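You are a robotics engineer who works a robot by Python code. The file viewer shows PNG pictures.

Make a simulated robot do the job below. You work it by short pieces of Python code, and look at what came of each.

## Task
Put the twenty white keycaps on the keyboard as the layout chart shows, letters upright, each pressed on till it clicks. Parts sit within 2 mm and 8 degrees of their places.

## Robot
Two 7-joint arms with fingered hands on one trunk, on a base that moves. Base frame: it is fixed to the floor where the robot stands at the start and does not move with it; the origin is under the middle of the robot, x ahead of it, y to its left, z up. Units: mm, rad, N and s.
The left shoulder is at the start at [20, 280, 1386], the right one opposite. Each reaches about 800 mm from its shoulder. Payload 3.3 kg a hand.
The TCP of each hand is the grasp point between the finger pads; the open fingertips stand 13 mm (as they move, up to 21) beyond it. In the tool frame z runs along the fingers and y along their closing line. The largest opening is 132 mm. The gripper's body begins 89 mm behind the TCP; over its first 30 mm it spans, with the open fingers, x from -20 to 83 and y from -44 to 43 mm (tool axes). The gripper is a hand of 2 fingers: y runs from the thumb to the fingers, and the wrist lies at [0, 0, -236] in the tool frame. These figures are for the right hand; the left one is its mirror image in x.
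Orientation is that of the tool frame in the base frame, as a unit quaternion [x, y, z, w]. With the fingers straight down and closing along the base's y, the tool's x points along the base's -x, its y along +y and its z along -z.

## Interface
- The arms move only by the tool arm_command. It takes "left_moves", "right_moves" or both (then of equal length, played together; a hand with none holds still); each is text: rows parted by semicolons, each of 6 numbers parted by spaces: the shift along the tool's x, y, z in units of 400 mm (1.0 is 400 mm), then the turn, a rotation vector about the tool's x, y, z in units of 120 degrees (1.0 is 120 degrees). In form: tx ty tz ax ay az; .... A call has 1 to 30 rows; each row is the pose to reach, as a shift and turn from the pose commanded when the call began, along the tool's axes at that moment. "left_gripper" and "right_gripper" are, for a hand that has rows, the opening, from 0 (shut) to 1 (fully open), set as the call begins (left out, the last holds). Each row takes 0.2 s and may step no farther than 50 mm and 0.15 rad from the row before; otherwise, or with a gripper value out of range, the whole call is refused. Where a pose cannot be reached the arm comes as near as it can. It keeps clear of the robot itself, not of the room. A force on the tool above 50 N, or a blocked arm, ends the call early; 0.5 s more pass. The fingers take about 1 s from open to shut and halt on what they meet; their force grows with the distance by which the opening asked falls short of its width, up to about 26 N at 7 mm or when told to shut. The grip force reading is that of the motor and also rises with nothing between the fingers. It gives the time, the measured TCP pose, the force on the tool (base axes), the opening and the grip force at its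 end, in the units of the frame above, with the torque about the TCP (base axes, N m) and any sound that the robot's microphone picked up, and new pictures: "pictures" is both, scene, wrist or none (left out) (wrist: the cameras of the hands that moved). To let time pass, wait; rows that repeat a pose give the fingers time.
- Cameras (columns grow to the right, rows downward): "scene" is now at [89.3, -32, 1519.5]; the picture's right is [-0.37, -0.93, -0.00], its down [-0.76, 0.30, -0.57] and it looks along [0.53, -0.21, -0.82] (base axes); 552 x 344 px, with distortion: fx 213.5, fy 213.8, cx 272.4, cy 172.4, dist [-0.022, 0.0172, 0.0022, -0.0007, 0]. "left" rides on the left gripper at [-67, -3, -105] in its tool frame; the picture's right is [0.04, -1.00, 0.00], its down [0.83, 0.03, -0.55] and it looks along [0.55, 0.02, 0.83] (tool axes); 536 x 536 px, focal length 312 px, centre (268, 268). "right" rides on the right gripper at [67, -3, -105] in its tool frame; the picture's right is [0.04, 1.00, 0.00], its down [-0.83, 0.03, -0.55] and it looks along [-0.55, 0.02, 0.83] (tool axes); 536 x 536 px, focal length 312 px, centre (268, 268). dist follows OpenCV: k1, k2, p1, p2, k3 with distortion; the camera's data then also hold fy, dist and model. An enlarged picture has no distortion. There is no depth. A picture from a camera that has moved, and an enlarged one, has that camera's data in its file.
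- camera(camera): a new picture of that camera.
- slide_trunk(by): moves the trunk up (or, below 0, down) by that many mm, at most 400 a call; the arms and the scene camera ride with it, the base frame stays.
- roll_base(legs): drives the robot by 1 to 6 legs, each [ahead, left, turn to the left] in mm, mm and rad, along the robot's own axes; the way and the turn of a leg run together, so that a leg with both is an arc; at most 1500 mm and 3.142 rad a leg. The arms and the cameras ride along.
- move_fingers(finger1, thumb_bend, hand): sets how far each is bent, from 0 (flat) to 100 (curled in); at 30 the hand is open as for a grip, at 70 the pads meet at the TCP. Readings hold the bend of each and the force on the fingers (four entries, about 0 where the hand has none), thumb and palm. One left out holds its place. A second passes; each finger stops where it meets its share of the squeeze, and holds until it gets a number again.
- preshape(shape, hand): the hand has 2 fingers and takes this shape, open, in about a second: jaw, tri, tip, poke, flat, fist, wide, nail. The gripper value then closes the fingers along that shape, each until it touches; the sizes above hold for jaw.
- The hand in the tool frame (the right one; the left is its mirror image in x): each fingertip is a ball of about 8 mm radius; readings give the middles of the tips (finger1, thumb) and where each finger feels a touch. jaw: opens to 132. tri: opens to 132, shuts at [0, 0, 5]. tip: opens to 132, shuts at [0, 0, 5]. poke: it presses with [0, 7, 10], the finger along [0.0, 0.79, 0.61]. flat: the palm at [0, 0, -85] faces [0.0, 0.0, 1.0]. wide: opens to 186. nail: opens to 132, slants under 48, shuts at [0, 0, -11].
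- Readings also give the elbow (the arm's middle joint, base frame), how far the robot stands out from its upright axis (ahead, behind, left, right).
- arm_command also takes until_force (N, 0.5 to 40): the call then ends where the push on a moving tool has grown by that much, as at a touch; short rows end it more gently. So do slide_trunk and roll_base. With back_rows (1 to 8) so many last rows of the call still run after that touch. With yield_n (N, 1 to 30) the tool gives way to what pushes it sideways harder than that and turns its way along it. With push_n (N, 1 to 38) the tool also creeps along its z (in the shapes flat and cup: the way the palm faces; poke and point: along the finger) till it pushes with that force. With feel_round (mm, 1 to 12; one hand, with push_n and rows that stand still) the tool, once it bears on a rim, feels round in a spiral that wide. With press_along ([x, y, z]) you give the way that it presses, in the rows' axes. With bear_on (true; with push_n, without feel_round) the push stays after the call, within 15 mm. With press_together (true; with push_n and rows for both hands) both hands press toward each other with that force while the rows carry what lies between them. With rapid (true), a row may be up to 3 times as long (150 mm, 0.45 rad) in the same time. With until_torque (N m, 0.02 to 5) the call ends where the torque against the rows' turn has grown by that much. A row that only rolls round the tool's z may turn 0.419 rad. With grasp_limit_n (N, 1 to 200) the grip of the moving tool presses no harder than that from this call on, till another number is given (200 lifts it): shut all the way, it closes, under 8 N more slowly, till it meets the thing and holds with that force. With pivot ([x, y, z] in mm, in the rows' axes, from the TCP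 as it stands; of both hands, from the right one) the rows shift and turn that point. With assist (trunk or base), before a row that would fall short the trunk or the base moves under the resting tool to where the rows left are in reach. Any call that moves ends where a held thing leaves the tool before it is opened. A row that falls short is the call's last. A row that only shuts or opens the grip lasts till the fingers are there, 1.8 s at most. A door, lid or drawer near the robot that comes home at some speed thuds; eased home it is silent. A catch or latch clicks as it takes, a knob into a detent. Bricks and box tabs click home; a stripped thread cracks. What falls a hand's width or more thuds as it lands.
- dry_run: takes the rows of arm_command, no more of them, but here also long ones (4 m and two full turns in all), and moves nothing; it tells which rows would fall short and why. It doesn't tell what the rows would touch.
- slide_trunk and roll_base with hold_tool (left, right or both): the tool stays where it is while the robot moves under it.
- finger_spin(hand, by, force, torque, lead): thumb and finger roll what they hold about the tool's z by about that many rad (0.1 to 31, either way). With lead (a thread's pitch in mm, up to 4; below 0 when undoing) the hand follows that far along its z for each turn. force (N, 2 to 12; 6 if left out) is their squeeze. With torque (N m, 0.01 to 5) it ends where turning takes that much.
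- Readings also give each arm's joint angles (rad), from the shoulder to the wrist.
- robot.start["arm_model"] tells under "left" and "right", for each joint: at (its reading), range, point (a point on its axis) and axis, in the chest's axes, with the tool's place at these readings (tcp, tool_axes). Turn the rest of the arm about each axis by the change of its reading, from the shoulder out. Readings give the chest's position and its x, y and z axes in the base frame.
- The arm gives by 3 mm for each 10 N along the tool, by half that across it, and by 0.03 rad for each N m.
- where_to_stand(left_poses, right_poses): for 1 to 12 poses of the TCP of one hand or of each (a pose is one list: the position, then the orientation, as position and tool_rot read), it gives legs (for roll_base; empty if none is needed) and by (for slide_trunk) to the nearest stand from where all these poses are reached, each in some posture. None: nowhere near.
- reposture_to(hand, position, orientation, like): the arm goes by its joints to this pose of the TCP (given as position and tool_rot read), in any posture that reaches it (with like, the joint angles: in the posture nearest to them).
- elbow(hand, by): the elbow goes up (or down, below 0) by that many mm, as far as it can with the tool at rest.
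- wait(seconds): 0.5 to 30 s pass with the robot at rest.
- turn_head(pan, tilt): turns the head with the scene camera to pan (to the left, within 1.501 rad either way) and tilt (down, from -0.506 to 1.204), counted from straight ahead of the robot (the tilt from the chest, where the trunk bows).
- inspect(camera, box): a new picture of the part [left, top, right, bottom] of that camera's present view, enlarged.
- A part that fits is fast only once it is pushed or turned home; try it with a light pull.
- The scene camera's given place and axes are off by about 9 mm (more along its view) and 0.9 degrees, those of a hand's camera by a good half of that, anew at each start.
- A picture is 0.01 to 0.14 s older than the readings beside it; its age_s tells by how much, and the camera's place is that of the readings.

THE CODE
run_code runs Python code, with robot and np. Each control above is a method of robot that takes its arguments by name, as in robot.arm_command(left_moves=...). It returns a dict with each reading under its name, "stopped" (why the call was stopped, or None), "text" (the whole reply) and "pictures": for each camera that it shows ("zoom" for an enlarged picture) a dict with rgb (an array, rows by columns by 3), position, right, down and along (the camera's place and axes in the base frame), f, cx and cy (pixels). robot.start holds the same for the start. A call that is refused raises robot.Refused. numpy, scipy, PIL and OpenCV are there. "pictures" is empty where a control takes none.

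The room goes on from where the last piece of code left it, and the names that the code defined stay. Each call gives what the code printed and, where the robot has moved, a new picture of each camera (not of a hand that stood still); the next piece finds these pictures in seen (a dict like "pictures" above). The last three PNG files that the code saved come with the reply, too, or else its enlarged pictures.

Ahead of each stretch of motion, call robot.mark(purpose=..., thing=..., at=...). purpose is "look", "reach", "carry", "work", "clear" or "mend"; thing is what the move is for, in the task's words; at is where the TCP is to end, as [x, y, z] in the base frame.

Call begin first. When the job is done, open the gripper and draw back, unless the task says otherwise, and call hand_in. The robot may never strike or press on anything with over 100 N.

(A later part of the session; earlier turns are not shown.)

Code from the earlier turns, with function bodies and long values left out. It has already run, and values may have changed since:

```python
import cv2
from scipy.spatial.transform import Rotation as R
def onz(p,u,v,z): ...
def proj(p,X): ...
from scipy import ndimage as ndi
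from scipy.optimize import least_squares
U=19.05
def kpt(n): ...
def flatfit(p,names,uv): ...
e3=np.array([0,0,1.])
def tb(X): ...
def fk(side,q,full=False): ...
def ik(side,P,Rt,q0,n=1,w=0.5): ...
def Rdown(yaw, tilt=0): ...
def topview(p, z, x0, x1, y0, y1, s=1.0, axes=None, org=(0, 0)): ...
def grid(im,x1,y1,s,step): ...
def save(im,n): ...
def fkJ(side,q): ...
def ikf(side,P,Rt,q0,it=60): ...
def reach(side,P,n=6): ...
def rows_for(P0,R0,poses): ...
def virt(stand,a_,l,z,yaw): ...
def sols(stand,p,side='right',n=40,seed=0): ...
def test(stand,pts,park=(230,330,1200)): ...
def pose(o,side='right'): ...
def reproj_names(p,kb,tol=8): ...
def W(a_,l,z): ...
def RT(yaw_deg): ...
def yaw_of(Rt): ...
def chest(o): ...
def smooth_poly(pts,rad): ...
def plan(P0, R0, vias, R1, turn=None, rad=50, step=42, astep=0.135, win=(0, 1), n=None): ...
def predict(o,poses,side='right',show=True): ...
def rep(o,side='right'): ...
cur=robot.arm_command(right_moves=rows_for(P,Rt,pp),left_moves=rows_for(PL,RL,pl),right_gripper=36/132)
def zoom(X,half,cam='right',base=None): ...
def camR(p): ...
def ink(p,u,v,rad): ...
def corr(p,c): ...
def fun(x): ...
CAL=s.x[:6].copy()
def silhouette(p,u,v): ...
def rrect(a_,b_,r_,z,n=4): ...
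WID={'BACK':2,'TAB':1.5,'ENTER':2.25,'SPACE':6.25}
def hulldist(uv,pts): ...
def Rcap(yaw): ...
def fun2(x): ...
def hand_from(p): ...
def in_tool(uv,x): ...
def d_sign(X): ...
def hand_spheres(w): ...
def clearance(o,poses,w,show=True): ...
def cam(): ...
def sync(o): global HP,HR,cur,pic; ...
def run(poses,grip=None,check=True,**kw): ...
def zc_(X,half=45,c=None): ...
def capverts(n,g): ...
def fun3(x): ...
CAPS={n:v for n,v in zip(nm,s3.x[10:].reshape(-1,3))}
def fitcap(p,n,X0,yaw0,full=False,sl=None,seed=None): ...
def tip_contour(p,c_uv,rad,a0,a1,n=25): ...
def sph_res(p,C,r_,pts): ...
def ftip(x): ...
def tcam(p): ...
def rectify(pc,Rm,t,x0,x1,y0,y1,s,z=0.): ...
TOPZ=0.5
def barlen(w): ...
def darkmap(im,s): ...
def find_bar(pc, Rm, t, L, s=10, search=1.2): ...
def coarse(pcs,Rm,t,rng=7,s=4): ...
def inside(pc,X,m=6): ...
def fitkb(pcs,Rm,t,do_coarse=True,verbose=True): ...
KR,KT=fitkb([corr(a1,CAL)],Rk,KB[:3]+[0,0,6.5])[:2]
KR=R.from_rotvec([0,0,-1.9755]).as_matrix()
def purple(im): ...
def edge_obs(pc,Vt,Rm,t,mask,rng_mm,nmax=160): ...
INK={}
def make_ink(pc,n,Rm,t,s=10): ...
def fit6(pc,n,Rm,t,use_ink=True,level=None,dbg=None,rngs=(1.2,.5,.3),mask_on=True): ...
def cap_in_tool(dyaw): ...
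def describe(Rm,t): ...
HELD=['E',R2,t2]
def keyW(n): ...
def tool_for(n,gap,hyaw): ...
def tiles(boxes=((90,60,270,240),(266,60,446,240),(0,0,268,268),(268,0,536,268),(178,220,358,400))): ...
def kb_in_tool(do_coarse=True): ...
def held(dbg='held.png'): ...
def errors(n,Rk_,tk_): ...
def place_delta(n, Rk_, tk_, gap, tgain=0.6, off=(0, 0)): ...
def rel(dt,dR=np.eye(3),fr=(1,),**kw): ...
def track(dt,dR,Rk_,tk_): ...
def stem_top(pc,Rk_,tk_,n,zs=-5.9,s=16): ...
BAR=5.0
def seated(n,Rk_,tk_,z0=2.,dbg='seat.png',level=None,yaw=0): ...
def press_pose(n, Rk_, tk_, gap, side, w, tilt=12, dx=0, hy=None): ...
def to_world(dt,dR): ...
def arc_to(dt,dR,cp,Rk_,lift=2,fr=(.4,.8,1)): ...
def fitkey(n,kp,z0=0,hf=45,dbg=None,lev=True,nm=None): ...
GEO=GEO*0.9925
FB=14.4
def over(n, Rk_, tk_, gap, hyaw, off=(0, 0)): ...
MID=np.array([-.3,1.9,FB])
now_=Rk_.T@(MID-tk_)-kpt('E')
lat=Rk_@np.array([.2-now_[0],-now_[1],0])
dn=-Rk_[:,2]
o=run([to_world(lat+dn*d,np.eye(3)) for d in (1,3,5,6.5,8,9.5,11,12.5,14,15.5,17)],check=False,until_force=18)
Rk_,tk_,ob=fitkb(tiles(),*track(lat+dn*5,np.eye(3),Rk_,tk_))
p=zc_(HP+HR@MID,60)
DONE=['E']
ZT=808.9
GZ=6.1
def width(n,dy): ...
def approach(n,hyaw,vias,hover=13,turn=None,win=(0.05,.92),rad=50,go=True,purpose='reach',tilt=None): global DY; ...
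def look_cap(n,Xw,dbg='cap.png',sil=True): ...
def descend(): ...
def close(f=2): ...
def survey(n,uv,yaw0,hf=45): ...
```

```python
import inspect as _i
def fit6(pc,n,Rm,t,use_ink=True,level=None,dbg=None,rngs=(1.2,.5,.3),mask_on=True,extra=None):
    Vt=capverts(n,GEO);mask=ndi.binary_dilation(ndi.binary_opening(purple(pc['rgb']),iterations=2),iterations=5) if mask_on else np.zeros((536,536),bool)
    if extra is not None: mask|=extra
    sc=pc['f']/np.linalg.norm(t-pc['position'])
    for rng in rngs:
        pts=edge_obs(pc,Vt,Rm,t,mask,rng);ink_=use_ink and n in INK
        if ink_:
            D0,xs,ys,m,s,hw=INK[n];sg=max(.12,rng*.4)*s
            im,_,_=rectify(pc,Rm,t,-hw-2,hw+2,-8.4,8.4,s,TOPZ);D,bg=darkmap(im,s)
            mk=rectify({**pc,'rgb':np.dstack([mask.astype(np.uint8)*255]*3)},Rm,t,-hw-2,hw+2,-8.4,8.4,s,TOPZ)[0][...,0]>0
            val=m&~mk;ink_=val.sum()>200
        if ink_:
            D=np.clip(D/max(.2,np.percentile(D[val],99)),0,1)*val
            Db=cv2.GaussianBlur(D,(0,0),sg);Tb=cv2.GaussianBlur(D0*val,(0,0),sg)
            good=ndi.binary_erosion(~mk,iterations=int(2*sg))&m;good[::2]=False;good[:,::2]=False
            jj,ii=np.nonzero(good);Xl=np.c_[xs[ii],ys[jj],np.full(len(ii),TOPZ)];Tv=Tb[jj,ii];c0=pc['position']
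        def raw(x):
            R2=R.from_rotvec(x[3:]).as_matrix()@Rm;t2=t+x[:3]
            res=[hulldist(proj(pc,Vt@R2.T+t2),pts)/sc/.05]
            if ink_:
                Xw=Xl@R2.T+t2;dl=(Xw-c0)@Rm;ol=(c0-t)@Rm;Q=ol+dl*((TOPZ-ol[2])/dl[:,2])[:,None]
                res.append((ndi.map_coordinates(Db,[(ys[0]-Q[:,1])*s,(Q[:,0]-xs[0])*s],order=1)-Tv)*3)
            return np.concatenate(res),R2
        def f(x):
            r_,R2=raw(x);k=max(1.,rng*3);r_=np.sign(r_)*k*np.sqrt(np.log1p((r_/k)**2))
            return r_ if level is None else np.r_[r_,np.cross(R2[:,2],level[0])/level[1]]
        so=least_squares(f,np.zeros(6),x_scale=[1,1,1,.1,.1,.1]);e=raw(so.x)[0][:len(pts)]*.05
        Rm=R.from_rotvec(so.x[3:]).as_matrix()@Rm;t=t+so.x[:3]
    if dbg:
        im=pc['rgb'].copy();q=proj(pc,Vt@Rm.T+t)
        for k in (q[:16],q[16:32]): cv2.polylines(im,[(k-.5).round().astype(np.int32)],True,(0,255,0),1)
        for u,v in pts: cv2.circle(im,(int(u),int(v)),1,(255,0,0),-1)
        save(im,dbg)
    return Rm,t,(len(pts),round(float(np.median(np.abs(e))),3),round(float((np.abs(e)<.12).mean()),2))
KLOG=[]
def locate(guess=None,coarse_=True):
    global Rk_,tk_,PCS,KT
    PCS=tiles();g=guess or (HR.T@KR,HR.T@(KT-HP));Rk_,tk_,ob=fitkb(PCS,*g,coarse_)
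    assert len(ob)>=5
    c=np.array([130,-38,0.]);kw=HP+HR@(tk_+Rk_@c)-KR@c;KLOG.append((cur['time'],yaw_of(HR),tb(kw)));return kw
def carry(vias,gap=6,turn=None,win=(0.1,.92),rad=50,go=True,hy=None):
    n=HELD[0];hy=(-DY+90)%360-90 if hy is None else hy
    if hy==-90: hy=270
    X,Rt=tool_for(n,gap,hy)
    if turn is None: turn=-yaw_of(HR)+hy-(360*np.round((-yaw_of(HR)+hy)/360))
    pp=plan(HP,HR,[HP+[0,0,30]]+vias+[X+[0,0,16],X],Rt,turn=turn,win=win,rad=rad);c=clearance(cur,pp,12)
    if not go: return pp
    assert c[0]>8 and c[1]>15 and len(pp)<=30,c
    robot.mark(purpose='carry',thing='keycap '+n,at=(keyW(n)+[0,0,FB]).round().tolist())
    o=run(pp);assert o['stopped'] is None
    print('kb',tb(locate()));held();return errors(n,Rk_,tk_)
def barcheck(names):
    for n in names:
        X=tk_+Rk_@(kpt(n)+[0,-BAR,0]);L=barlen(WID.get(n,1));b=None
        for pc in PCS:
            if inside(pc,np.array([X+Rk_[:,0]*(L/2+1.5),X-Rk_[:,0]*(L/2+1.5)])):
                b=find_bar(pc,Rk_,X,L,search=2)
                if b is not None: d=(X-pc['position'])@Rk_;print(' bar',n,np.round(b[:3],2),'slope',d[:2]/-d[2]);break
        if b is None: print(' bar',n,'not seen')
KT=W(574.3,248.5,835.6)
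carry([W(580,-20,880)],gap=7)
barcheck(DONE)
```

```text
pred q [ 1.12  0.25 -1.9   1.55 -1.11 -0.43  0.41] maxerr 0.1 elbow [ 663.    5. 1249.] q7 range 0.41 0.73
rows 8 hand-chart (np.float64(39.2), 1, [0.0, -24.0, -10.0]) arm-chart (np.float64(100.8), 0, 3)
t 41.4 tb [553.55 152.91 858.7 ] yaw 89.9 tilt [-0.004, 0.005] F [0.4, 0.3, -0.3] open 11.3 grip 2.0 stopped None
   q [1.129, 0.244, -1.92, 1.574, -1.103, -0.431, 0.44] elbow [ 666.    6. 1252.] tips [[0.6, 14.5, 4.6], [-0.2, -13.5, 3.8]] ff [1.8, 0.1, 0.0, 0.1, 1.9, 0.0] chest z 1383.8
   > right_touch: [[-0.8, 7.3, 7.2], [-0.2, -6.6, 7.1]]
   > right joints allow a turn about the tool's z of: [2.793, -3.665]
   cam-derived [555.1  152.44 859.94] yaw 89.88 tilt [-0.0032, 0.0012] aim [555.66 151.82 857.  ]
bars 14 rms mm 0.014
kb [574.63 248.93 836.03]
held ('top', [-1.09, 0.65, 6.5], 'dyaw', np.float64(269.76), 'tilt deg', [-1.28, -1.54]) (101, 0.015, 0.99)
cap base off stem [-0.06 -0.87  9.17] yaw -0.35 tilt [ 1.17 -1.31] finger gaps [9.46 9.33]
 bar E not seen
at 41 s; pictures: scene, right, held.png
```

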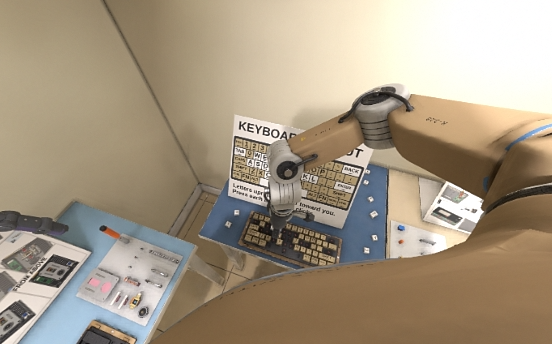

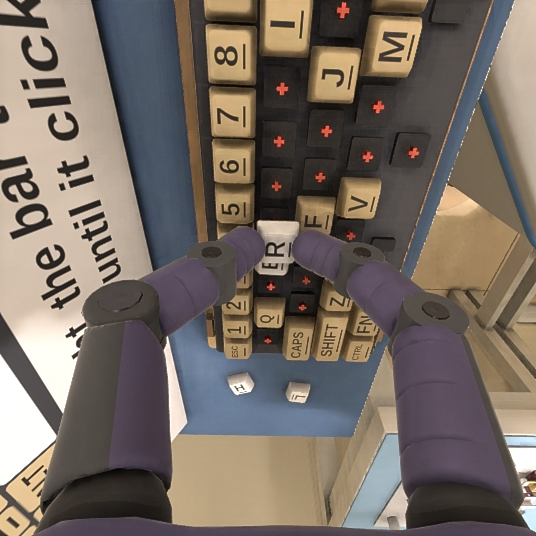

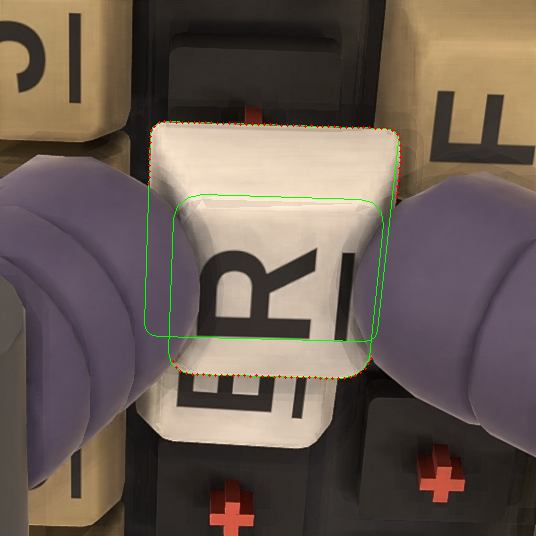

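```python
MLOG=[]
def step(dt,dR,fr=(1,),**kw):
    g=track(dt,dR,Rk_,tk_);R_old,t_old=Rk_.copy(),tk_.copy();q0_=np.array(cur['right_joint angles'])
    o=rel(dt,dR,fr,**kw);locate(g,False)
    dRa=R_old@Rk_.T;c=kpt(HELD[0]);ach=(t_old+R_old@c)-dRa@(tk_+Rk_@c)
    MLOG.append((R_old.T@dt,R_old.T@ach,q0_,np.array(cur['right_joint angles'])));print('   asked',R_old.T@dt,'got',R_old.T@ach);return o
def lower(gap=.6,tol=.55,tries=3):
    n=HELD[0];c,yaw,tl,fg=errors(n,Rk_,tk_)
    for k in range(tries+1):
        dt,dR=place_delta(n,Rk_,tk_,gap,tgain=0 if np.abs(tl).max()<2.5 else .6)
        step(dt,dR,(.7,1) if np.linalg.norm(dt)>4 else (1,));held();c,yaw,tl,fg=errors(n,Rk_,tk_)
        if np.abs(c[:2]).max()<=tol and abs(yaw)<1.5 and fg.min()<gap+1.6: return True
    return False
print(lower())
```

```text
cap base off stem [-0.06 -0.87  9.17] yaw -0.35 tilt [ 1.17 -1.31] finger gaps [9.46 9.33]
t 42.1 tb [556.06 154.42 849.4 ] yaw 90.3 tilt [-0.004, 0.001] F [0.0, -0.4, 0.1] open 11.3 grip 1.9 stopped None
   q [1.115, 0.239, -1.93, 1.541, -1.077, -0.428, 0.4] elbow [ 665.    5. 1249.] tips [[0.6, 14.5, 4.6], [-0.2, -13.5, 3.8]] ff [1.9, 0.0, 0.1, 0.0, 1.9, 0.0] chest z 1383.8
   > right_touch: [[-0.1, 7.8, 6.9], [0.3, -6.1, 7.3]]
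   > right joints allow a turn about the tool's z of: [2.967, -3.665]
   cam-derived [557.13 153.16 850.36] yaw 90.38 tilt [-0.0042, -0.0017] aim [555.98 152.41 851.22]
bars 14 rms mm 0.008
   asked [ 0.06  0.88 -8.73] got [ 0.47  1.46 -8.43]
held ('top', [-1.12, 0.65, 6.54], 'dyaw', np.float64(269.78), 'tilt deg', [-1.13, -1.57]) (102, 0.015, 0.99)
cap base off stem [0.44 0.57 0.7 ] yaw 0.21 tilt [ 0.94 -1.27] finger gaps [1.05 0.88]
t 42.4 tb [556.16 154.46 849.2 ] yaw 90.3 tilt [-0.003, 0.002] F [-0.3, 0.1, -0.6] open 11.3 grip 1.9 stopped None
   q [1.115, 0.239, -1.93, 1.539, -1.077, -0.429, 0.4] elbow [ 665.    5. 1249.] tips [[0.6, 14.5, 4.6], [-0.2, -13.5, 3.8]] ff [1.8, 0.1, 0.0, 0.1, 1.9, 0.0] chest z 1383.9
   > right_touch: [[-0.1, 8.1, 7.5], [0.5, -6.1, 7.5]]
   > right joints allow a turn about the tool's z of: [2.967, -3.665]
   cam-derived [557.12 153.07 850.28] yaw 90.36 tilt [-0.0041, -0.0013] aim [556.56 153.6  850.07]
bars 13 rms mm 0.016
   asked [-0.44 -0.58 -0.28] got [-0.03  0.06 -0.15]
held ('top', [-1.11, 0.65, 6.54], 'dyaw', np.float64(269.81), 'tilt deg', [-1.11, -1.48]) (102, 0.015, 0.98)
cap base off stem [0.41 0.62 0.56] yaw 0.21 tilt [ 0.94 -1.19] finger gaps [0.9  0.73]
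t 43.0 tb [555.8  154.52 849.  ] yaw 89.9 tilt [-0.003, 0.002] F [0.0, -1.3, -0.8] open 11.3 grip 1.9 stopped None
   q [1.114, 0.239, -1.929, 1.539, -1.079, -0.429, 0.408] elbow [ 665.    5. 1249.] tips [[0.6, 14.5, 4.6], [-0.2, -13.5, 3.8]] ff [1.9, 0.0, 0.0, 0.0, 1.9, 0.0] chest z 1383.8
   > right_touch: [[0.4, 8.3, 7.0], [-0.1, -6.1, 6.6]]
   > right joints allow a turn about the tool's z of: [2.793, -3.665]
   cam-derived [556.37 152.58 850.28] yaw 89.85 tilt [-0.0057, 0.0016] aim [556.49 153.48 850.15]
bars 13 rms mm 0.011
   asked [-0.41 -0.63 -0.14] got [-0.   -0.27 -0.21]
held ('top', [-1.11, 0.65, 6.54], 'dyaw', np.float64(269.83), 'tilt deg', [-1.12, -1.47]) (102, 0.015, 0.99)
cap base off stem [0.41 0.37 0.34] yaw -0.15 tilt [ 0.91 -1.2 ] finger gaps [0.69 0.53]
True
at 43 s; pictures: scene, right, held.png
```

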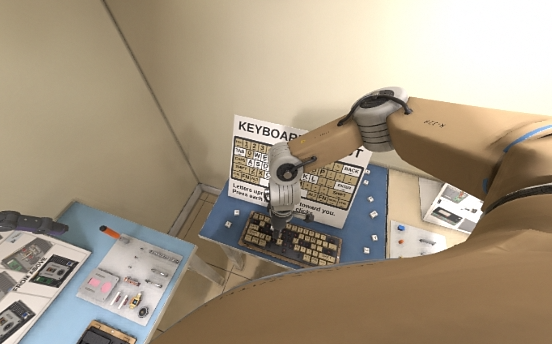

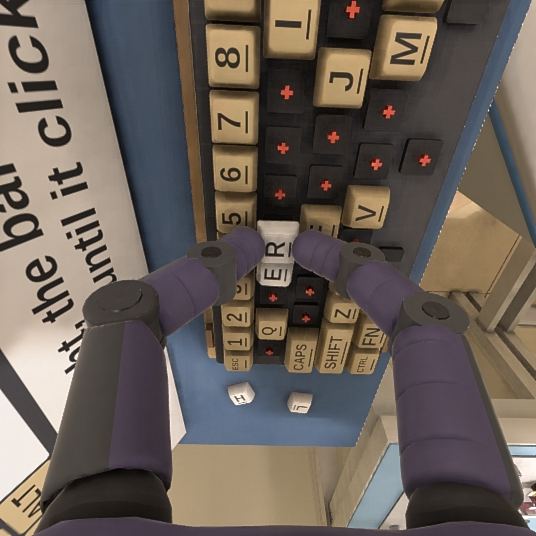

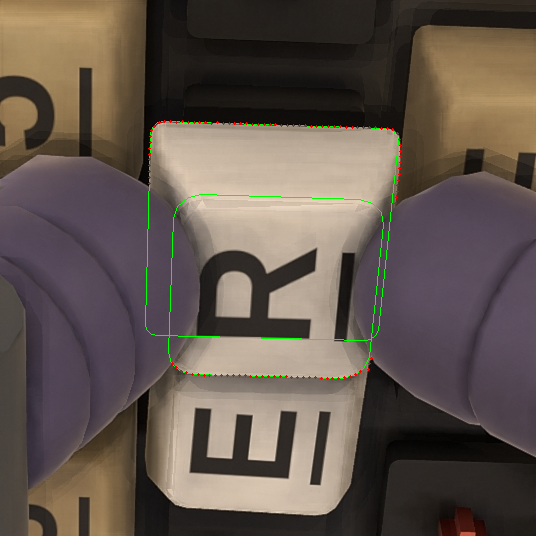

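```python
def release(extra=13):
    n=HELD[0];rel([0,0,0],grip=cur['right_opening']+extra);locate((Rk_,tk_),False);return seated(n,Rk_,tk_)
release();barcheck(DONE)
```

```text
t 43.9 tb [555.71 154.49 849.  ] yaw 89.9 tilt [-0.006, 0.002] F [-1.2, -0.8, -0.8] open 23.1 grip 0.1 stopped None
   q [1.114, 0.239, -1.929, 1.538, -1.079, -0.429, 0.408] elbow [ 665.    5. 1249.] tips [[0.9, 19.3, 5.4], [-0.6, -20.0, 4.9]] ff [0.0, 0.0, 0.0, 0.0, 0.0, 0.0] chest z 1383.8
   > right joints allow a turn about the tool's z of: [2.793, -3.665]
   cam-derived [556.35 152.53 850.25] yaw 89.85 tilt [-0.0057, 0.0012] aim [556.37 152.58 850.28]
bars 13 rms mm 0.013
R top off place [-0.24 -0.06  0.87] yaw -0.07 tilt [ 1.16 -0.15] (160, 0.018, 0.99)
 bar E [-0.21 -0.01 -2.12] slope [-0.71 -0.1 ]
at 44 s; pictures: scene, right, seat.png
```

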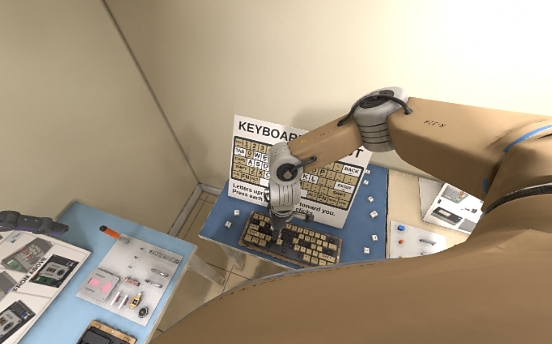

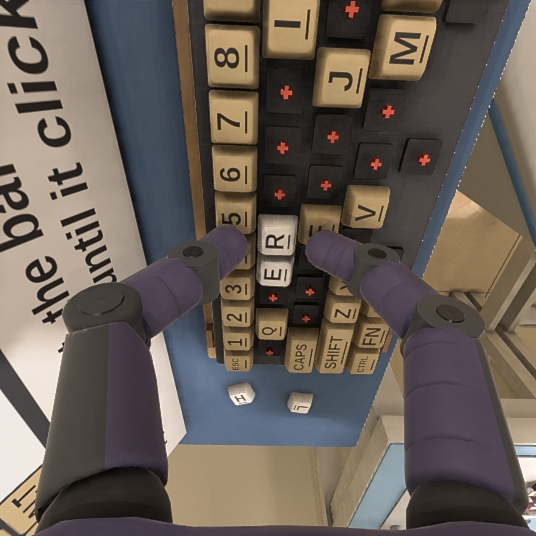

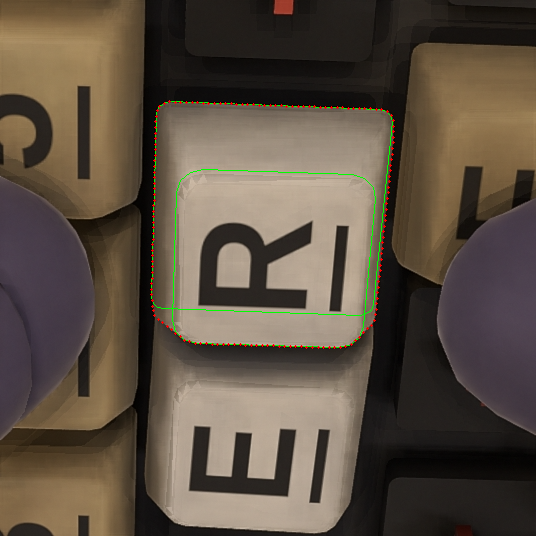

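```python
MID=np.array([-.3,.7,FB])
def press(n,F=18,off=(0,0),back=(7,16)):
    now_=Rk_.T@(MID-tk_)-kpt(n);print('tips over key',now_);g=now_[2]
    robot.mark(purpose='work',thing='keycap '+n,at=(HP-[0,0,g]).round().tolist())
    lat=Rk_@np.array([off[0]-now_[0],off[1]-now_[1],0]);dn=-Rk_[:,2]
    ds=[max(0,g-5),g-2,g+.5,g+2.5,g+4.5,g+6.5,g+8.5,g+10,g+11.5,g+13,g+14.5];ds+=[ds[-1]-b for b in back]
    o=run([to_world(lat+dn*d,np.eye(3)) for d in ds],check=False,grip=0,grasp_limit_n=12,until_force=F,back_rows=len(back))
    locate((Rk_,tk_+Rk_[:,2]*(g-10)));print('tips over key',Rk_.T@(MID-tk_)-kpt(n),'HEARD',o.get('heard'))
    if o.get('heard') and 'snap' in str(o.get('heard')) and n not in DONE: DONE.append(n)
    return o
robot.mark(purpose='work',thing='keycap R',at=HP.round().tolist())
step(Rk_[:,2]*5,np.eye(3))
press('R')
p=zc_(HP+HR@MID,60);save(p['rgb'],'a.png')
```

```text
t 44.4 tb [554.89 152.83 854.9 ] yaw 89.9 tilt [-0.003, 0.002] F [-0.5, 0.3, 0.4] open 23.4 grip 0.1 stopped None
   q [1.122, 0.243, -1.922, 1.559, -1.094, -0.431, 0.424] elbow [ 662.    4. 1251.] tips [[0.9, 19.3, 5.4], [0.3, -21.2, 4.6]] ff [0.0, 0.1, 0.1, 0.0, 0.0, 0.0] chest z 1383.9
   > right joints allow a turn about the tool's z of: [2.793, -3.665]
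   cam-derived [554.9  152.96 855.84] yaw 89.79 tilt [-0.0044, -0.0004] aim [556.36 152.51 855.25]
bars 15 rms mm 0.011
   asked [ 0. -0.  5.] got [ 0.09 -0.42  4.99]
tips over key [ 1.46 -0.42  5.6 ]
t 47.5 tb [556.5  154.17 859.  ] yaw 90.1 tilt [-0.003, 0.002] F [-0.3, 0.1, -0.1] open 0.9 grip 11.1 stopped None
   q [1.131, 0.25, -1.909, 1.576, -1.112, -0.429, 0.433] elbow [ 668.    4. 1253.] tips [[-0.4, 6.2, 4.3], [0.6, -5.0, 3.3]] ff [0.0, 0.0, 0.0, 0.0, 0.1, 0.0] chest z 1383.8
   > right joints allow a turn about the tool's z of: [2.793, -3.665]
   > a touch in row 9; it went on from row 12
   > heard: snap
   cam-derived [557.86 153.08 861.66] yaw 90.10 tilt [-0.0014, -0.0] aim [555.32 154.42 851.74]
bars 13 rms mm 0.011
tips over key [ 1.02  0.84 11.39] HEARD snap
at 47 s; pictures: scene, right, a.png
```

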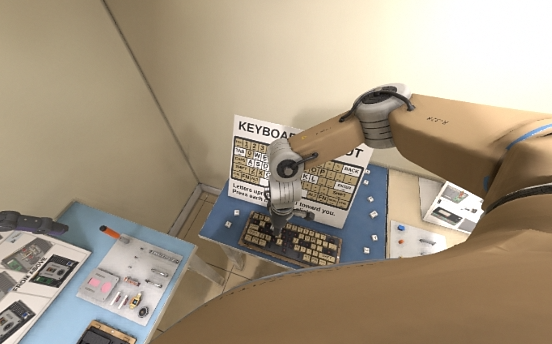

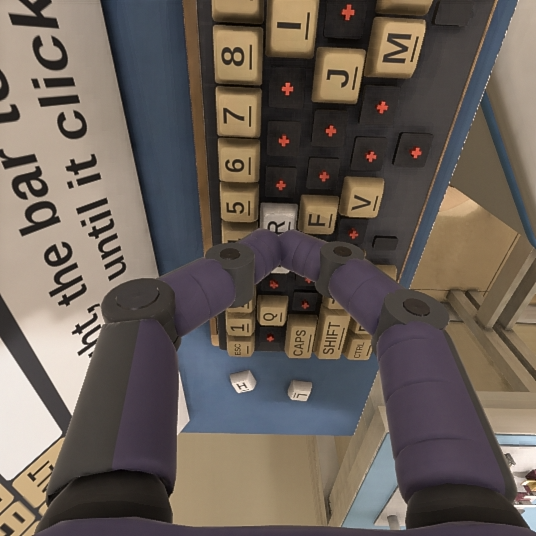

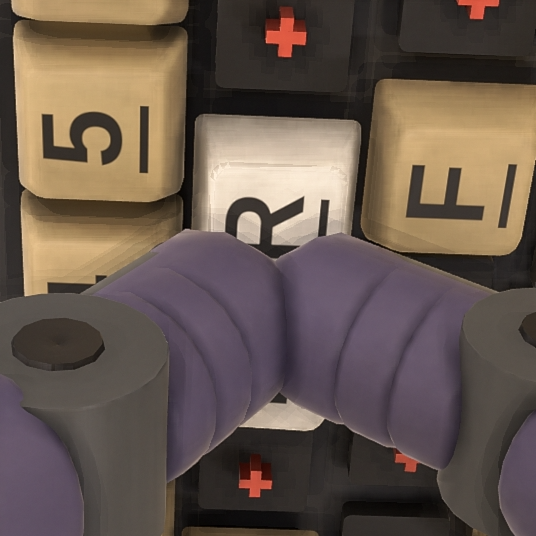

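```python
def fpts(): w=cur['right_opening']/2+11;return np.array([[0,w,FB],[0,-w,FB]])
def place_delta(n,Rk_,tk_,gap,tgain=.6,off=(0,0)):
    Rc,tc=HELD[1],HELD[2];b=tc+Rc@np.array([0,0,-GEO[2]])
    rv=R.from_matrix(Rk_@Rc.T).as_rotvec();rv[:2]*=tgain;dR=R.from_rotvec(rv).as_matrix()
    goal=tk_+Rk_@(kpt(n)+[off[0],off[1],0]);dt=goal-dR@b
    fg=((fpts()@dR.T+dt-tk_)@Rk_)[:,2]
    return dt+Rk_[:,2]*(gap-fg.min()),dR
def errors(n,Rk_,tk_):
    A=Rk_.T@HELD[1];c=Rk_.T@(HELD[2]+HELD[1]@np.array([0,0,-GEO[2]])-tk_)-kpt(n)
    yaw=np.degrees(np.arctan2(A[1,0],A[0,0]));tl=np.degrees(A[:2,2]);fg=((fpts()-tk_)@Rk_)[:,2]
    print('cap base off stem',c.round(2),'yaw %.2f'%yaw,'tilt',tl.round(2),'finger gaps',fg.round(2));return c,yaw,tl,fg
def rep(o,side='right'):
    print('t',o['time'],'F',o['right_ft_force'],'open',o['right_opening'],'ff',[o['right_finger forces'][i] for i in (0,4)],'q',np.round(o['right_joint angles'],2).tolist(),'elbow',tb(o['right_elbow']).round(),'stopped',o['stopped'])
    known=('time','left','right','trunk travel','robot x','stands out','chest ','head pan','stopped')
    for l in o['text'].split('\n'):
        if not l.startswith(known): print('   >',l)
def run(poses,grip=None,check=True,**kw):
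    rows=rows_for(HP,HR,poses)
    if check:
        d=robot.dry_run(right_moves=rows)['text']
        if not d.startswith('every row'): print(d);raise RuntimeError('dry run')
    if grip is not None: kw['right_gripper']=float(np.clip(grip/132,0,1))
    o=robot.arm_command(right_moves=rows,**kw);sync(o);rep(o)
    if check: print('   at',tb(HP),'yaw %.1f'%yaw_of(HR),'aim',tb(poses[-1][0]))
    return o
ZT=809.3;KT=W(574.6,248.8,836.)
def pick(n,hyaw,vias,**kw):
    approach(n,hyaw,vias,**kw);Rm,t=descend()
    if abs(t[0])>2.2 or abs(t[1]-.6)>2.5 or t[2]>7.4: Rm,t=descend()
    close(2);assert cur['right_opening']>width(n,DY)-9.5
pick('BACK',89,[HP+[0,0,14],W(540,-90,872)],rad=30)
carry([W(560,-70,872)],gap=7)
```

```text
pred q [ 0.74  1.13 -2.19  2.07 -0.23 -0.8  -0.43] maxerr 0.2 elbow [ 668. -263. 1268.] q7 range -0.43 0.51
rows 9 hand-chart (np.float64(60.3), 0, [0.0, -40.0, -17.0]) arm-chart (np.float64(147.6), 4, 8)
t 50.4 F [0.1, 0.3, 1.0] open 46.3 ff [0.0, 0.0] q [0.68, 1.13, -2.14, 2.08, -0.22, -0.83, -0.46] elbow [ 668. -267. 1264.] stopped None
   at [ 530.4  -148.02  827.3 ] yaw 89.1 aim [ 533.53 -149.01  828.4 ]
BACK ('top', [1.38, -3.82, 18.79], 'dyaw', np.float64(0.1), 'tilt deg', [0.13, 0.01]) (160, 0.002, 1.0) world [ 534.21 -149.42  808.51]
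t 51.8 F [-0.9, 0.2, 0.5] open 46.4 ff [0.7, 0.1] q [0.66, 1.11, -2.14, 2.02, -0.19, -0.79, -0.47] elbow [ 664. -266. 1257.] stopped None
BACK ('top', [-0.57, 0.18, 6.21], 'dyaw', np.float64(0.14), 'tilt deg', [0.16, 0.01]) (160, 0.008, 1.0) world [ 534.66 -149.02  809.72]
t 52.9 F [0.1, 0.1, 0.3] open 31.0 ff [1.8, 1.4] q [0.66, 1.11, -2.14, 2.02, -0.19, -0.79, -0.47] elbow [ 664. -266. 1257.] stopped None
held ('top', [-0.76, 1.1, 6.28], 'dyaw', np.float64(0.13), 'tilt deg', [0.17, -0.14]) (122, 0.004, 1.0)
pred q [ 0.89  0.84 -1.81  2.01 -1.02 -0.71  1.72] maxerr 0.0 elbow [ 691. -171. 1245.] q7 range -0.41 1.76
rows 14 hand-chart (np.float64(65.2), 13, [0.0, 14.0, 5.0]) arm-chart (np.float64(127.6), 13, 6)
t 56.2 F [-0.7, -0.7, 0.3] open 30.6 ff [1.8, 1.8] q [0.87, 0.83, -1.78, 2.01, -1.04, -0.73, 1.73] elbow [ 693. -172. 1239.] stopped None
   at [574.25 -17.19 855.94] yaw -0.1 aim [573.68 -18.98 857.4 ]
bars 14 rms mm 0.012
kb [573.4  251.37 836.01]
held ('top', [-0.59, 1.28, 6.36], 'dyaw', np.float64(-0.08), 'tilt deg', [0.57, -0.95]) (127, 0.006, 0.98)
cap base off stem [0.84 1.43 5.37] yaw -0.19 tilt [-1.32  0.79] finger gaps [5.29 5.63]
at 56 s; pictures: scene, right, cap.png, held.png
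```

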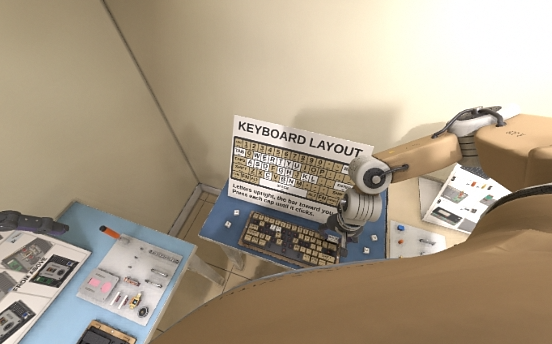

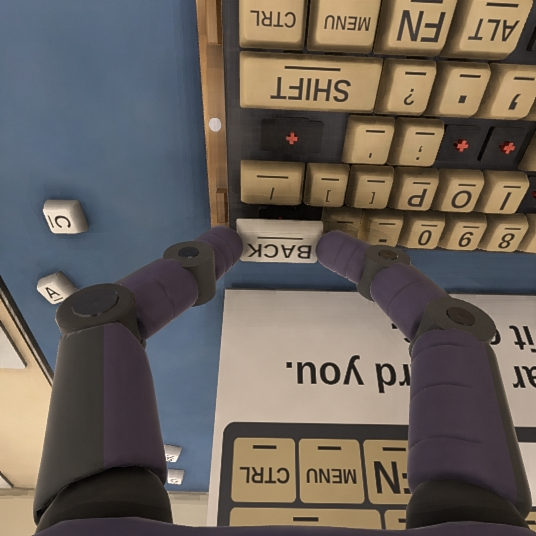

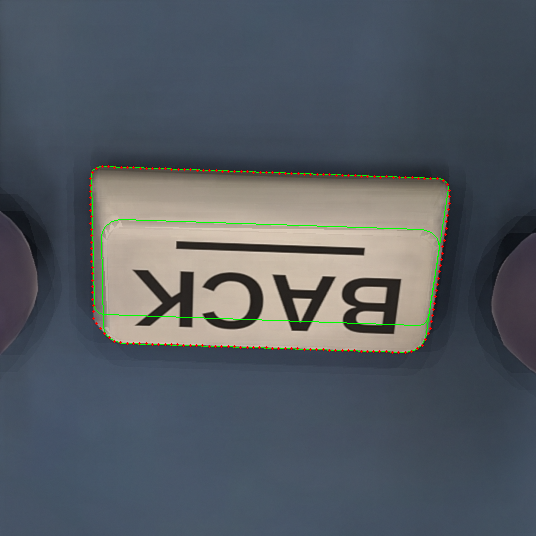

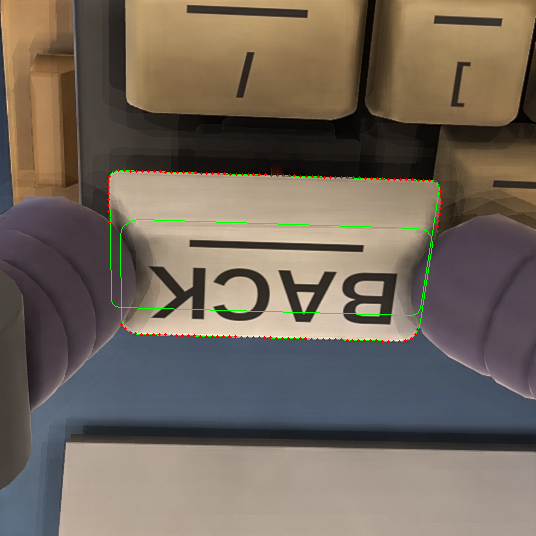

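```python
def lower(gap=.6,tol=.6,tries=3):
    n=HELD[0];c,yaw,tl,fg=errors(n,Rk_,tk_)
    for k in range(tries+1):
        dt,dR=place_delta(n,Rk_,tk_,gap,tgain=0 if np.abs(tl).max()<2.5 else .6)
        if k>0:  # joint friction eats about half a millimetre of a small step
            l=np.linalg.norm(dt[:2]);dt[:2]*=(l+.3)/l
            if abs(yaw)<.6: dR=np.eye(3);dt=place_noturn(n,gap);l=np.linalg.norm(dt[:2]);dt[:2]*=(l+.3)/l
        step(dt,dR,(.7,1) if np.linalg.norm(dt)>4 else (1,));held();c,yaw,tl,fg=errors(n,Rk_,tk_)
        if np.abs(c[:2]).max()<=tol and abs(yaw)<1.5 and fg.min()<gap+1.6: return True
    return False
def place_noturn(n,gap):
    b=HELD[2]+HELD[1]@np.array([0,0,-GEO[2]]);dt=tk_+Rk_@kpt(n)-b
    return dt+Rk_[:,2]*(gap-((fpts()+dt-tk_)@Rk_)[:,2].min())
def release(extra=13,to=5.5):
    n=HELD[0];up=Rk_[:,2]*(to-((fpts()-tk_)@Rk_)[:,2].min());g=track(up,np.eye(3),Rk_,tk_)
    rel(up,np.eye(3),(0,.5,1),grip=cur['right_opening']+extra,grasp_limit_n=12);locate(g,False);return seated(n,Rk_,tk_)
assert lower()
release()
```

```text
cap base off stem [0.84 1.43 5.37] yaw -0.19 tilt [-1.32  0.79] finger gaps [5.29 5.63]
t 57.0 F [-0.7, 0.1, -0.3] open 30.6 ff [1.8, 1.8] q [0.86, 0.82, -1.79, 1.99, -1.02, -0.73, 1.72] elbow [ 692. -170. 1237.] stopped None
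bars 14 rms mm 0.012
   asked [-0.84 -1.43 -4.69] got [-1.3  -1.46 -4.06]
held ('top', [-0.58, 1.27, 6.35], 'dyaw', np.float64(-0.09), 'tilt deg', [0.59, -0.97]) (127, 0.024, 0.99)
cap base off stem [-0.47 -0.03  1.32] yaw -0.16 tilt [-1.27  0.75] finger gaps [1.26 1.54]
t 58.7 F [0.1, -0.4, -0.8] open 43.0 ff [0.0, 0.0] q [0.86, 0.83, -1.78, 2.01, -1.04, -0.73, 1.74] elbow [ 691. -174. 1238.] stopped None
bars 16 rms mm 0.012
BACK top off place [-0.14  0.08  0.68] yaw 0.13 tilt [-0.14 -0.08] (160, 0.029, 0.75)
at 59 s; pictures: scene, right, held.png, seat.png
```

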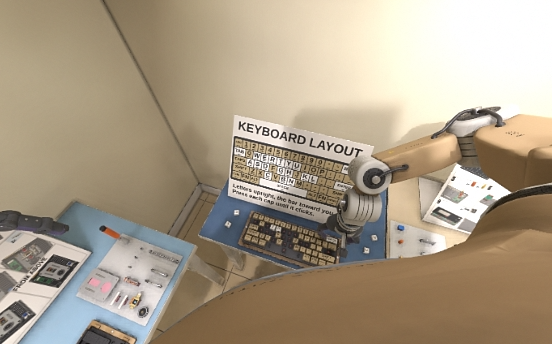

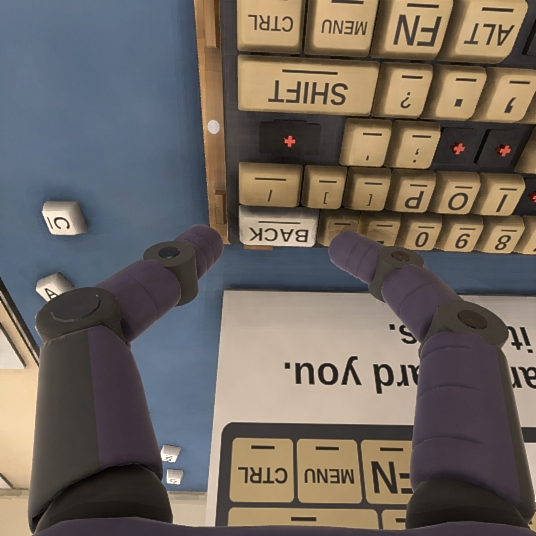

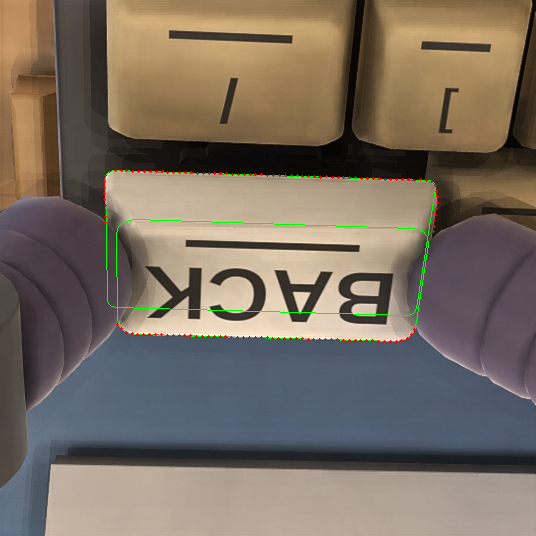

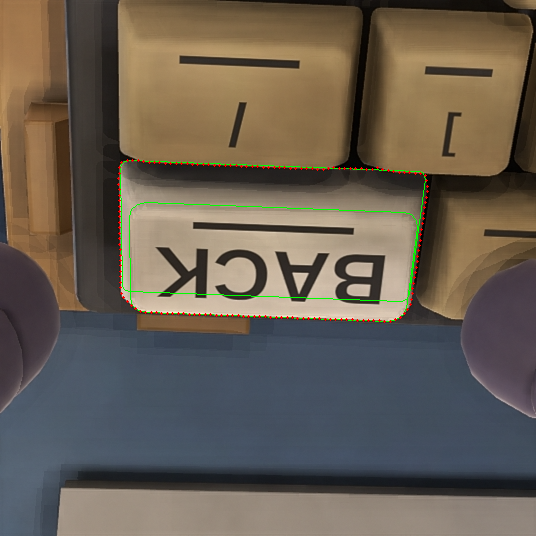

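```python
press('BACK');assert 'BACK' in DONE
pick('C',91.5,[HP+[0,0,12],W(585,-90,870)],rad=30)
carry([W(560,-60,875)],gap=7)
```

```text
tips over key [0.47 0.14 5.8 ]
t 62.7 F [0.4, 0.4, -0.3] open 0.0 ff [0.0, 0.0] q [0.87, 0.83, -1.77, 2.05, -1.09, -0.74, 1.78] elbow [ 691. -173. 1242.] stopped None
   > a touch in row 7; it went on from row 12
   > heard: snap
bars 18 rms mm 0.013
tips over key [ 0.38 -1.93 14.73] HEARD snap
pred q [ 0.77  1.17 -2.02  1.98 -0.45 -0.66 -0.42] maxerr 0.2 elbow [ 673. -264. 1279.] q7 range -0.42 1.75
rows 14 hand-chart (np.float64(65.8), 4, [0.0, -22.0, 5.0]) arm-chart (np.float64(130.2), 6, 3)
t 66.3 F [-0.6, -0.1, -0.2] open 27.7 ff [0.0, 0.0] q [0.76, 1.17, -2.0, 1.98, -0.46, -0.66, -0.43] elbow [ 677. -268. 1276.] stopped None
   at [ 589.17 -133.53  829.14] yaw 91.8 aim [ 586.51 -134.51  828.4 ]
C ('top', [0.72, 1.37, 19.05], 'dyaw', np.float64(-0.28), 'tilt deg', [-0.02, -0.12]) (160, 0.01, 1.0) world [ 587.78 -134.3   810.09]
t 67.0 F [-0.4, -0.5, 1.1] open 28.1 ff [0.3, 0.1] q [0.74, 1.14, -2.0, 1.93, -0.42, -0.65, -0.44] elbow [ 672. -261. 1268.] stopped None
C ('top', [0.55, 1.0, 6.25], 'dyaw', np.float64(-0.22), 'tilt deg', [0.04, -0.11]) (160, 0.015, 1.0) world [ 588.63 -133.76  808.57]
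t 67.7 F [-1.5, 1.0, 2.6] open 16.6 ff [2.0, 0.0] q [0.74, 1.14, -2.0, 1.93, -0.42, -0.65, -0.44] elbow [ 672. -261. 1268.] stopped None
held ('top', [0.56, 0.8, 6.46], 'dyaw', np.float64(-0.27), 'tilt deg', [-0.11, -0.13]) (119, 0.002, 1.0)
pred q [ 0.93  0.21 -1.65  1.53 -1.31 -0.62  1.97] maxerr 0.1 elbow [ 636.   -0. 1210.] q7 range -0.39 2.03
rows 15 hand-chart (np.float64(68.5), 3, [0.0, -29.0, -17.0]) arm-chart (np.float64(136.9), 2, 3)
t 71.3 F [0.7, -0.6, 0.0] open 10.8 ff [1.5, 1.6] q [1.05, 0.18, -1.85, 1.59, -1.2, -0.53, 2.1] elbow [ 644.   18. 1235.] stopped None
   at [515.04 157.13 858.19] yaw -0.4 aim [517.93 157.57 857.4 ]
bars 15 rms mm 0.011
kb [572.35 249.63 834.65]
held ('top', [0.65, 1.27, 7.21], 'dyaw', np.float64(-0.34), 'tilt deg', [0.11, 0.57]) (106, 0.016, 1.0)
cap base off stem [ 0.66 -0.7   8.25] yaw -0.68 tilt [0.73 0.05] finger gaps [9.23 9.14]
at 71 s; pictures: scene, right, cap.png, held.png
```

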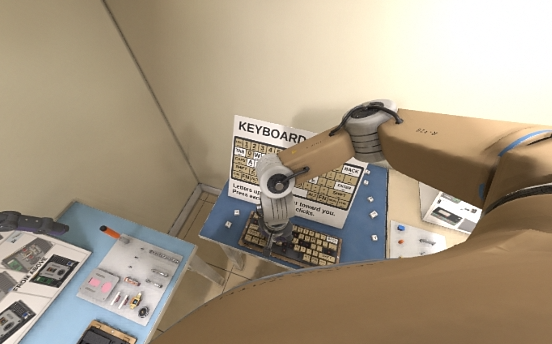

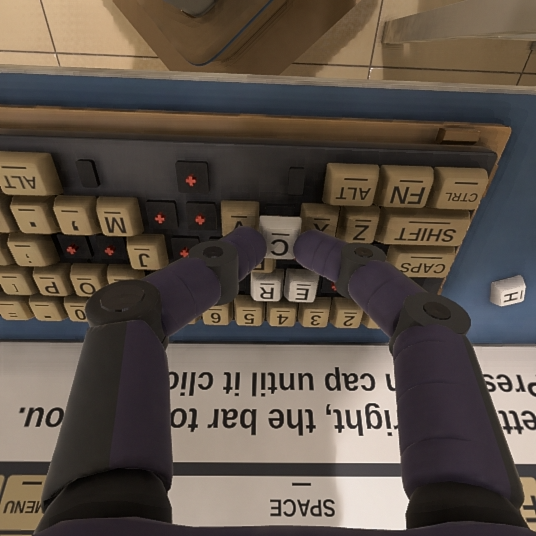

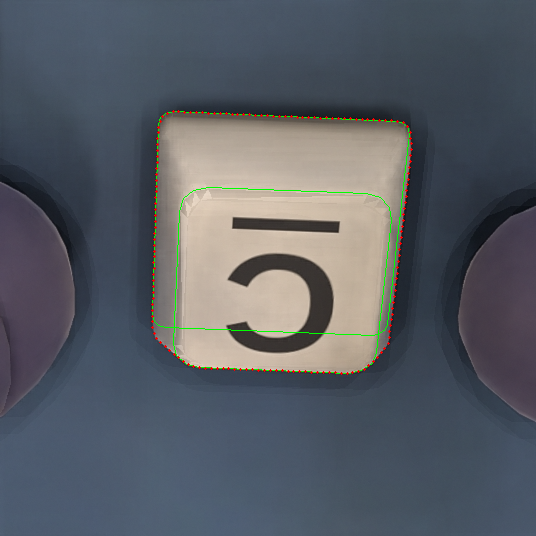

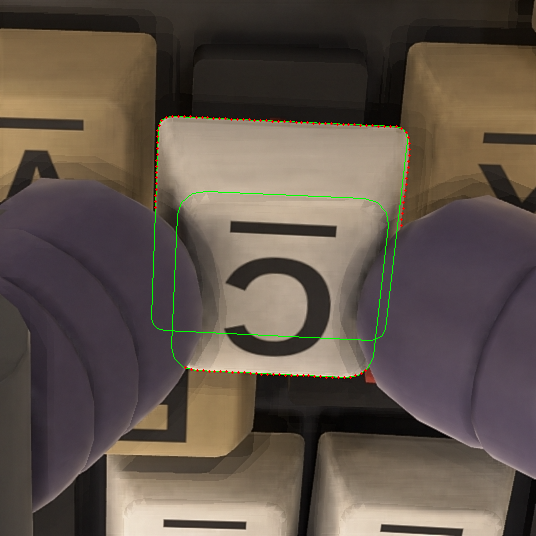

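```python
GZ=6.55
def close(f=2):
    n=HELD[0];o=robot.arm_command(right_moves='0 0 0 0 0 0',right_gripper=0.0,grasp_limit_n=f);sync(o);rep(o)
    for k in range(2):
        ff=cur['right_finger forces']
        if cur['right_opening']<width(n,DY)-4.5 and min(ff[0],ff[4])>.9: break
        rel([0,0,-1.0 if cur['right_ft_force'][2]>1.2 else 0],np.eye(3),(1,1))
    held()
assert lower()
release();barcheck(DONE)
```

```text
cap base off stem [ 0.66 -0.7   8.25] yaw -0.68 tilt [0.73 0.05] finger gaps [9.23 9.14]
t 72.8 F [0.6, 1.0, 0.2] open 10.9 ff [1.5, 1.8] q [1.03, 0.17, -1.86, 1.55, -1.16, -0.53, 2.04] elbow [ 643.   15. 1229.] stopped None
bars 13 rms mm 0.010
   asked [-0.67  0.72 -8.54] got [-0.09  3.09 -9.67]
held ('top', [0.71, 1.29, 7.13], 'dyaw', np.float64(-0.32), 'tilt deg', [0.08, 0.58]) (105, 0.014, 1.0)
cap base off stem [ 0.56  2.33 -1.34] yaw 0.06 tilt [ 0.72 -0.02] finger gaps [-0.45 -0.53]
t 73.4 F [-0.6, -0.6, -0.8] open 10.9 ff [1.4, 1.5] q [1.03, 0.17, -1.86, 1.55, -1.17, -0.53, 2.05] elbow [ 645.   17. 1228.] stopped None
bars 12 rms mm 0.094
   asked [-0.63 -2.62  1.13] got [-0.51 -2.39  1.24]
held ('top', [0.71, 1.31, 7.13], 'dyaw', np.float64(-0.36), 'tilt deg', [0.08, 0.42]) (106, 0.014, 1.0)
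cap base off stem [ 0.05 -0.07 -0.11] yaw 0.02 tilt [ 0.56 -0.01] finger gaps [0.79 0.71]
t 74.9 F [0.2, -0.8, -0.9] open 22.9 ff [0.1, 0.0] q [1.04, 0.17, -1.85, 1.56, -1.18, -0.53, 2.06] elbow [ 640.   17. 1232.] stopped None
bars 14 rms mm 0.012
C top off place [-0.17 -0.01  1.09] yaw -0.01 tilt [-0.09  0.3 ] (160, 0.009, 1.0)
 bar E [-0.19  0.05 -1.99] slope [-0.18  0.78]
 bar R [-0.02  0.05 -0.18] slope [-0.03  0.78]
 bar BACK not seen
at 75 s; pictures: scene, right, held.png, seat.png
```

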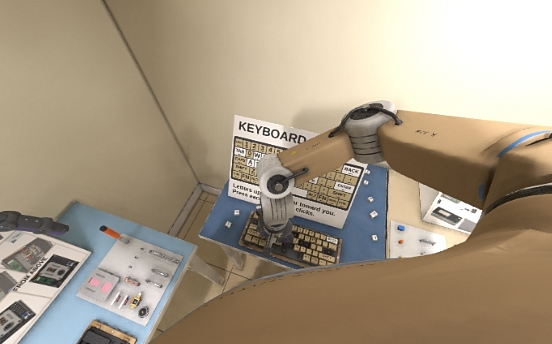

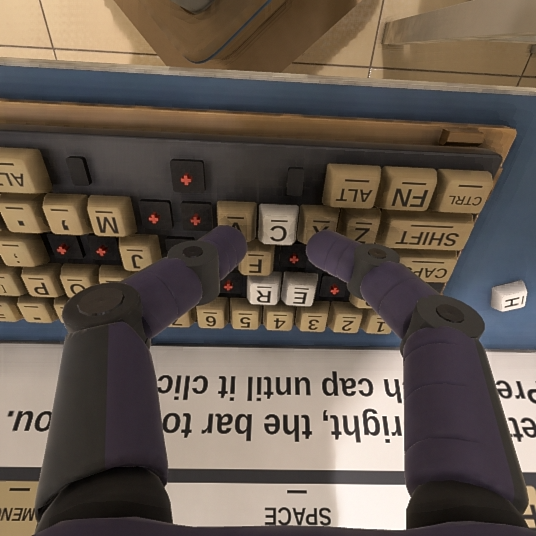

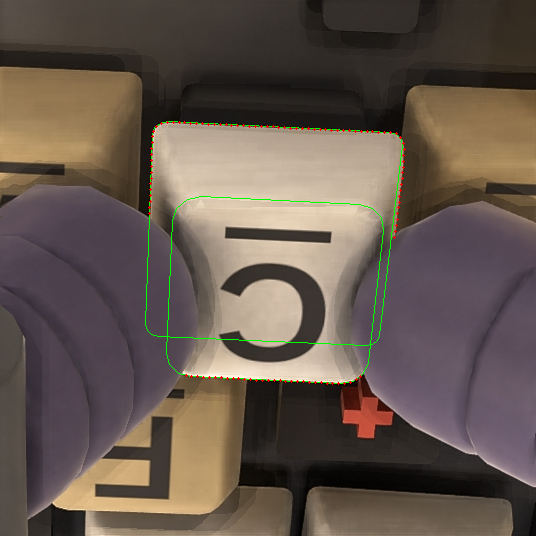

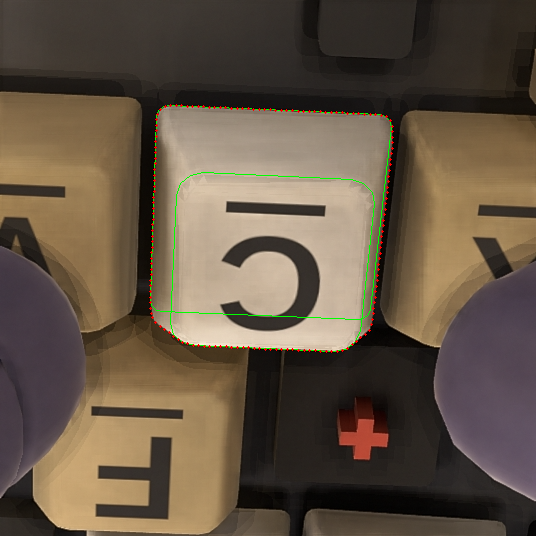

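```python
press('C');assert 'C' in DONE
for n,hy in (('A',90),('TAB',0),('W',0)):
    print(n,robot.dry_run(right_moves=rows_for(HP,HR,[(keyW(n)+[0,0,45],RT(hy)),(keyW(n)+[0,0,5],RT(hy))]))['text'].split('\n')[0])
pick('A',-65,[HP+[0,0,12],W(570,-90,875),W(630,-150,860)],rad=40)
carry([W(575,-90,878)],gap=7)
```

```text
tips over key [0.13 1.63 4.52]
t 78.1 F [0.0, -0.1, 0.0] open 0.0 ff [0.0, 0.0] q [1.05, 0.17, -1.83, 1.6, -1.23, -0.53, 2.1] elbow [ 646.   16. 1233.] stopped None
   > a touch in row 10; it went on from row 12
   > heard: snap
bars 14 rms mm 0.012
tips over key [-0.25 -0.77 14.46] HEARD snap
A every row is in reach
TAB every row is in reach
W every row is in reach
pred q [ 0.72  1.25 -1.85  1.85 -0.51 -0.48  2.19] maxerr 0.1 elbow [ 665. -283. 1295.] q7 range 2.14 2.48
rows 11 hand-chart (np.float64(54.6), 7, [0.0, 49.0, -49.0]) arm-chart (np.float64(115.2), 10, 0)
t 81.3 F [-0.8, 0.1, -1.0] open 25.8 ff [0.0, 0.1] q [0.73, 1.26, -1.88, 1.86, -0.48, -0.5, 2.18] elbow [ 664. -285. 1294.] stopped None
   at [ 637.36 -156.68  828.22] yaw -64.9 aim [ 637.58 -156.09  828.85]
A ('top', [3.05, 1.16, 18.74], 'dyaw', np.float64(269.9), 'tilt deg', [-0.04, -0.15]) (160, 0.018, 0.86) world [ 637.15 -153.39  809.48]
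t 82.2 F [-0.6, -0.6, -0.2] open 25.8 ff [0.0, 0.0] q [0.71, 1.22, -1.88, 1.82, -0.46, -0.49, 2.18] elbow [ 671. -280. 1286.] stopped None
A ('top', [-0.02, 0.52, 8.39], 'dyaw', np.float64(269.96), 'tilt deg', [-0.19, -0.1]) (160, 0.04, 0.97) world [ 636.33 -154.62  807.86]
t 83.1 F [0.1, 1.0, 2.5] open 26.3 ff [0.8, 0.6] q [0.71, 1.22, -1.88, 1.81, -0.48, -0.48, 2.19] elbow [ 669. -277. 1284.] stopped None
A ('top', [-0.99, 0.14, 7.68], 'dyaw', np.float64(-89.94), 'tilt deg', [-0.07, 0.24]) (160, 0.036, 0.96) world [ 637.91 -154.09  808.58]
t 84.3 F [0.5, -0.2, 1.3] open 10.5 ff [3.5, 1.8] q [0.71, 1.22, -1.88, 1.81, -0.47, -0.48, 2.18] elbow [ 671. -278. 1282.] stopped None
held ('top', [-0.29, 1.43, 8.16], 'dyaw', np.float64(-88.02), 'tilt deg', [0.28, 0.7]) (102, 0.029, 0.89)
pred q [ 1.17  0.03 -1.98  1.33 -1.06 -0.29  0.44] maxerr 0.0 elbow [ 630.   58. 1262.] q7 range 0.44 2.24
rows 23 hand-chart (np.float64(47.8), 2, [0.0, 48.0, -49.0]) arm-chart (np.float64(117.2), 0, 0)
t 89.9 F [0.2, 0.5, -0.6] open 10.8 ff [1.5, 1.5] q [1.18, 0.02, -2.02, 1.34, -1.04, -0.28, 0.46] elbow [ 633.   58. 1264.] stopped None
   at [541.31 204.26 853.69] yaw 89.9 aim [538.   205.71 857.4 ]
bars 10 rms mm 0.008
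kb [575.74 249.41 835.56]
held ('top', [0.94, 0.97, 7.09], 'dyaw', np.float64(-88.84), 'tilt deg', [1.91, 1.13]) (106, 0.036, 1.0)
cap base off stem [3.65 2.59 2.67] yaw 1.07 tilt [-2.58  1.11] finger gaps [3.46 3.47]
at 90 s; pictures: scene, right, cap.png, held.png
```

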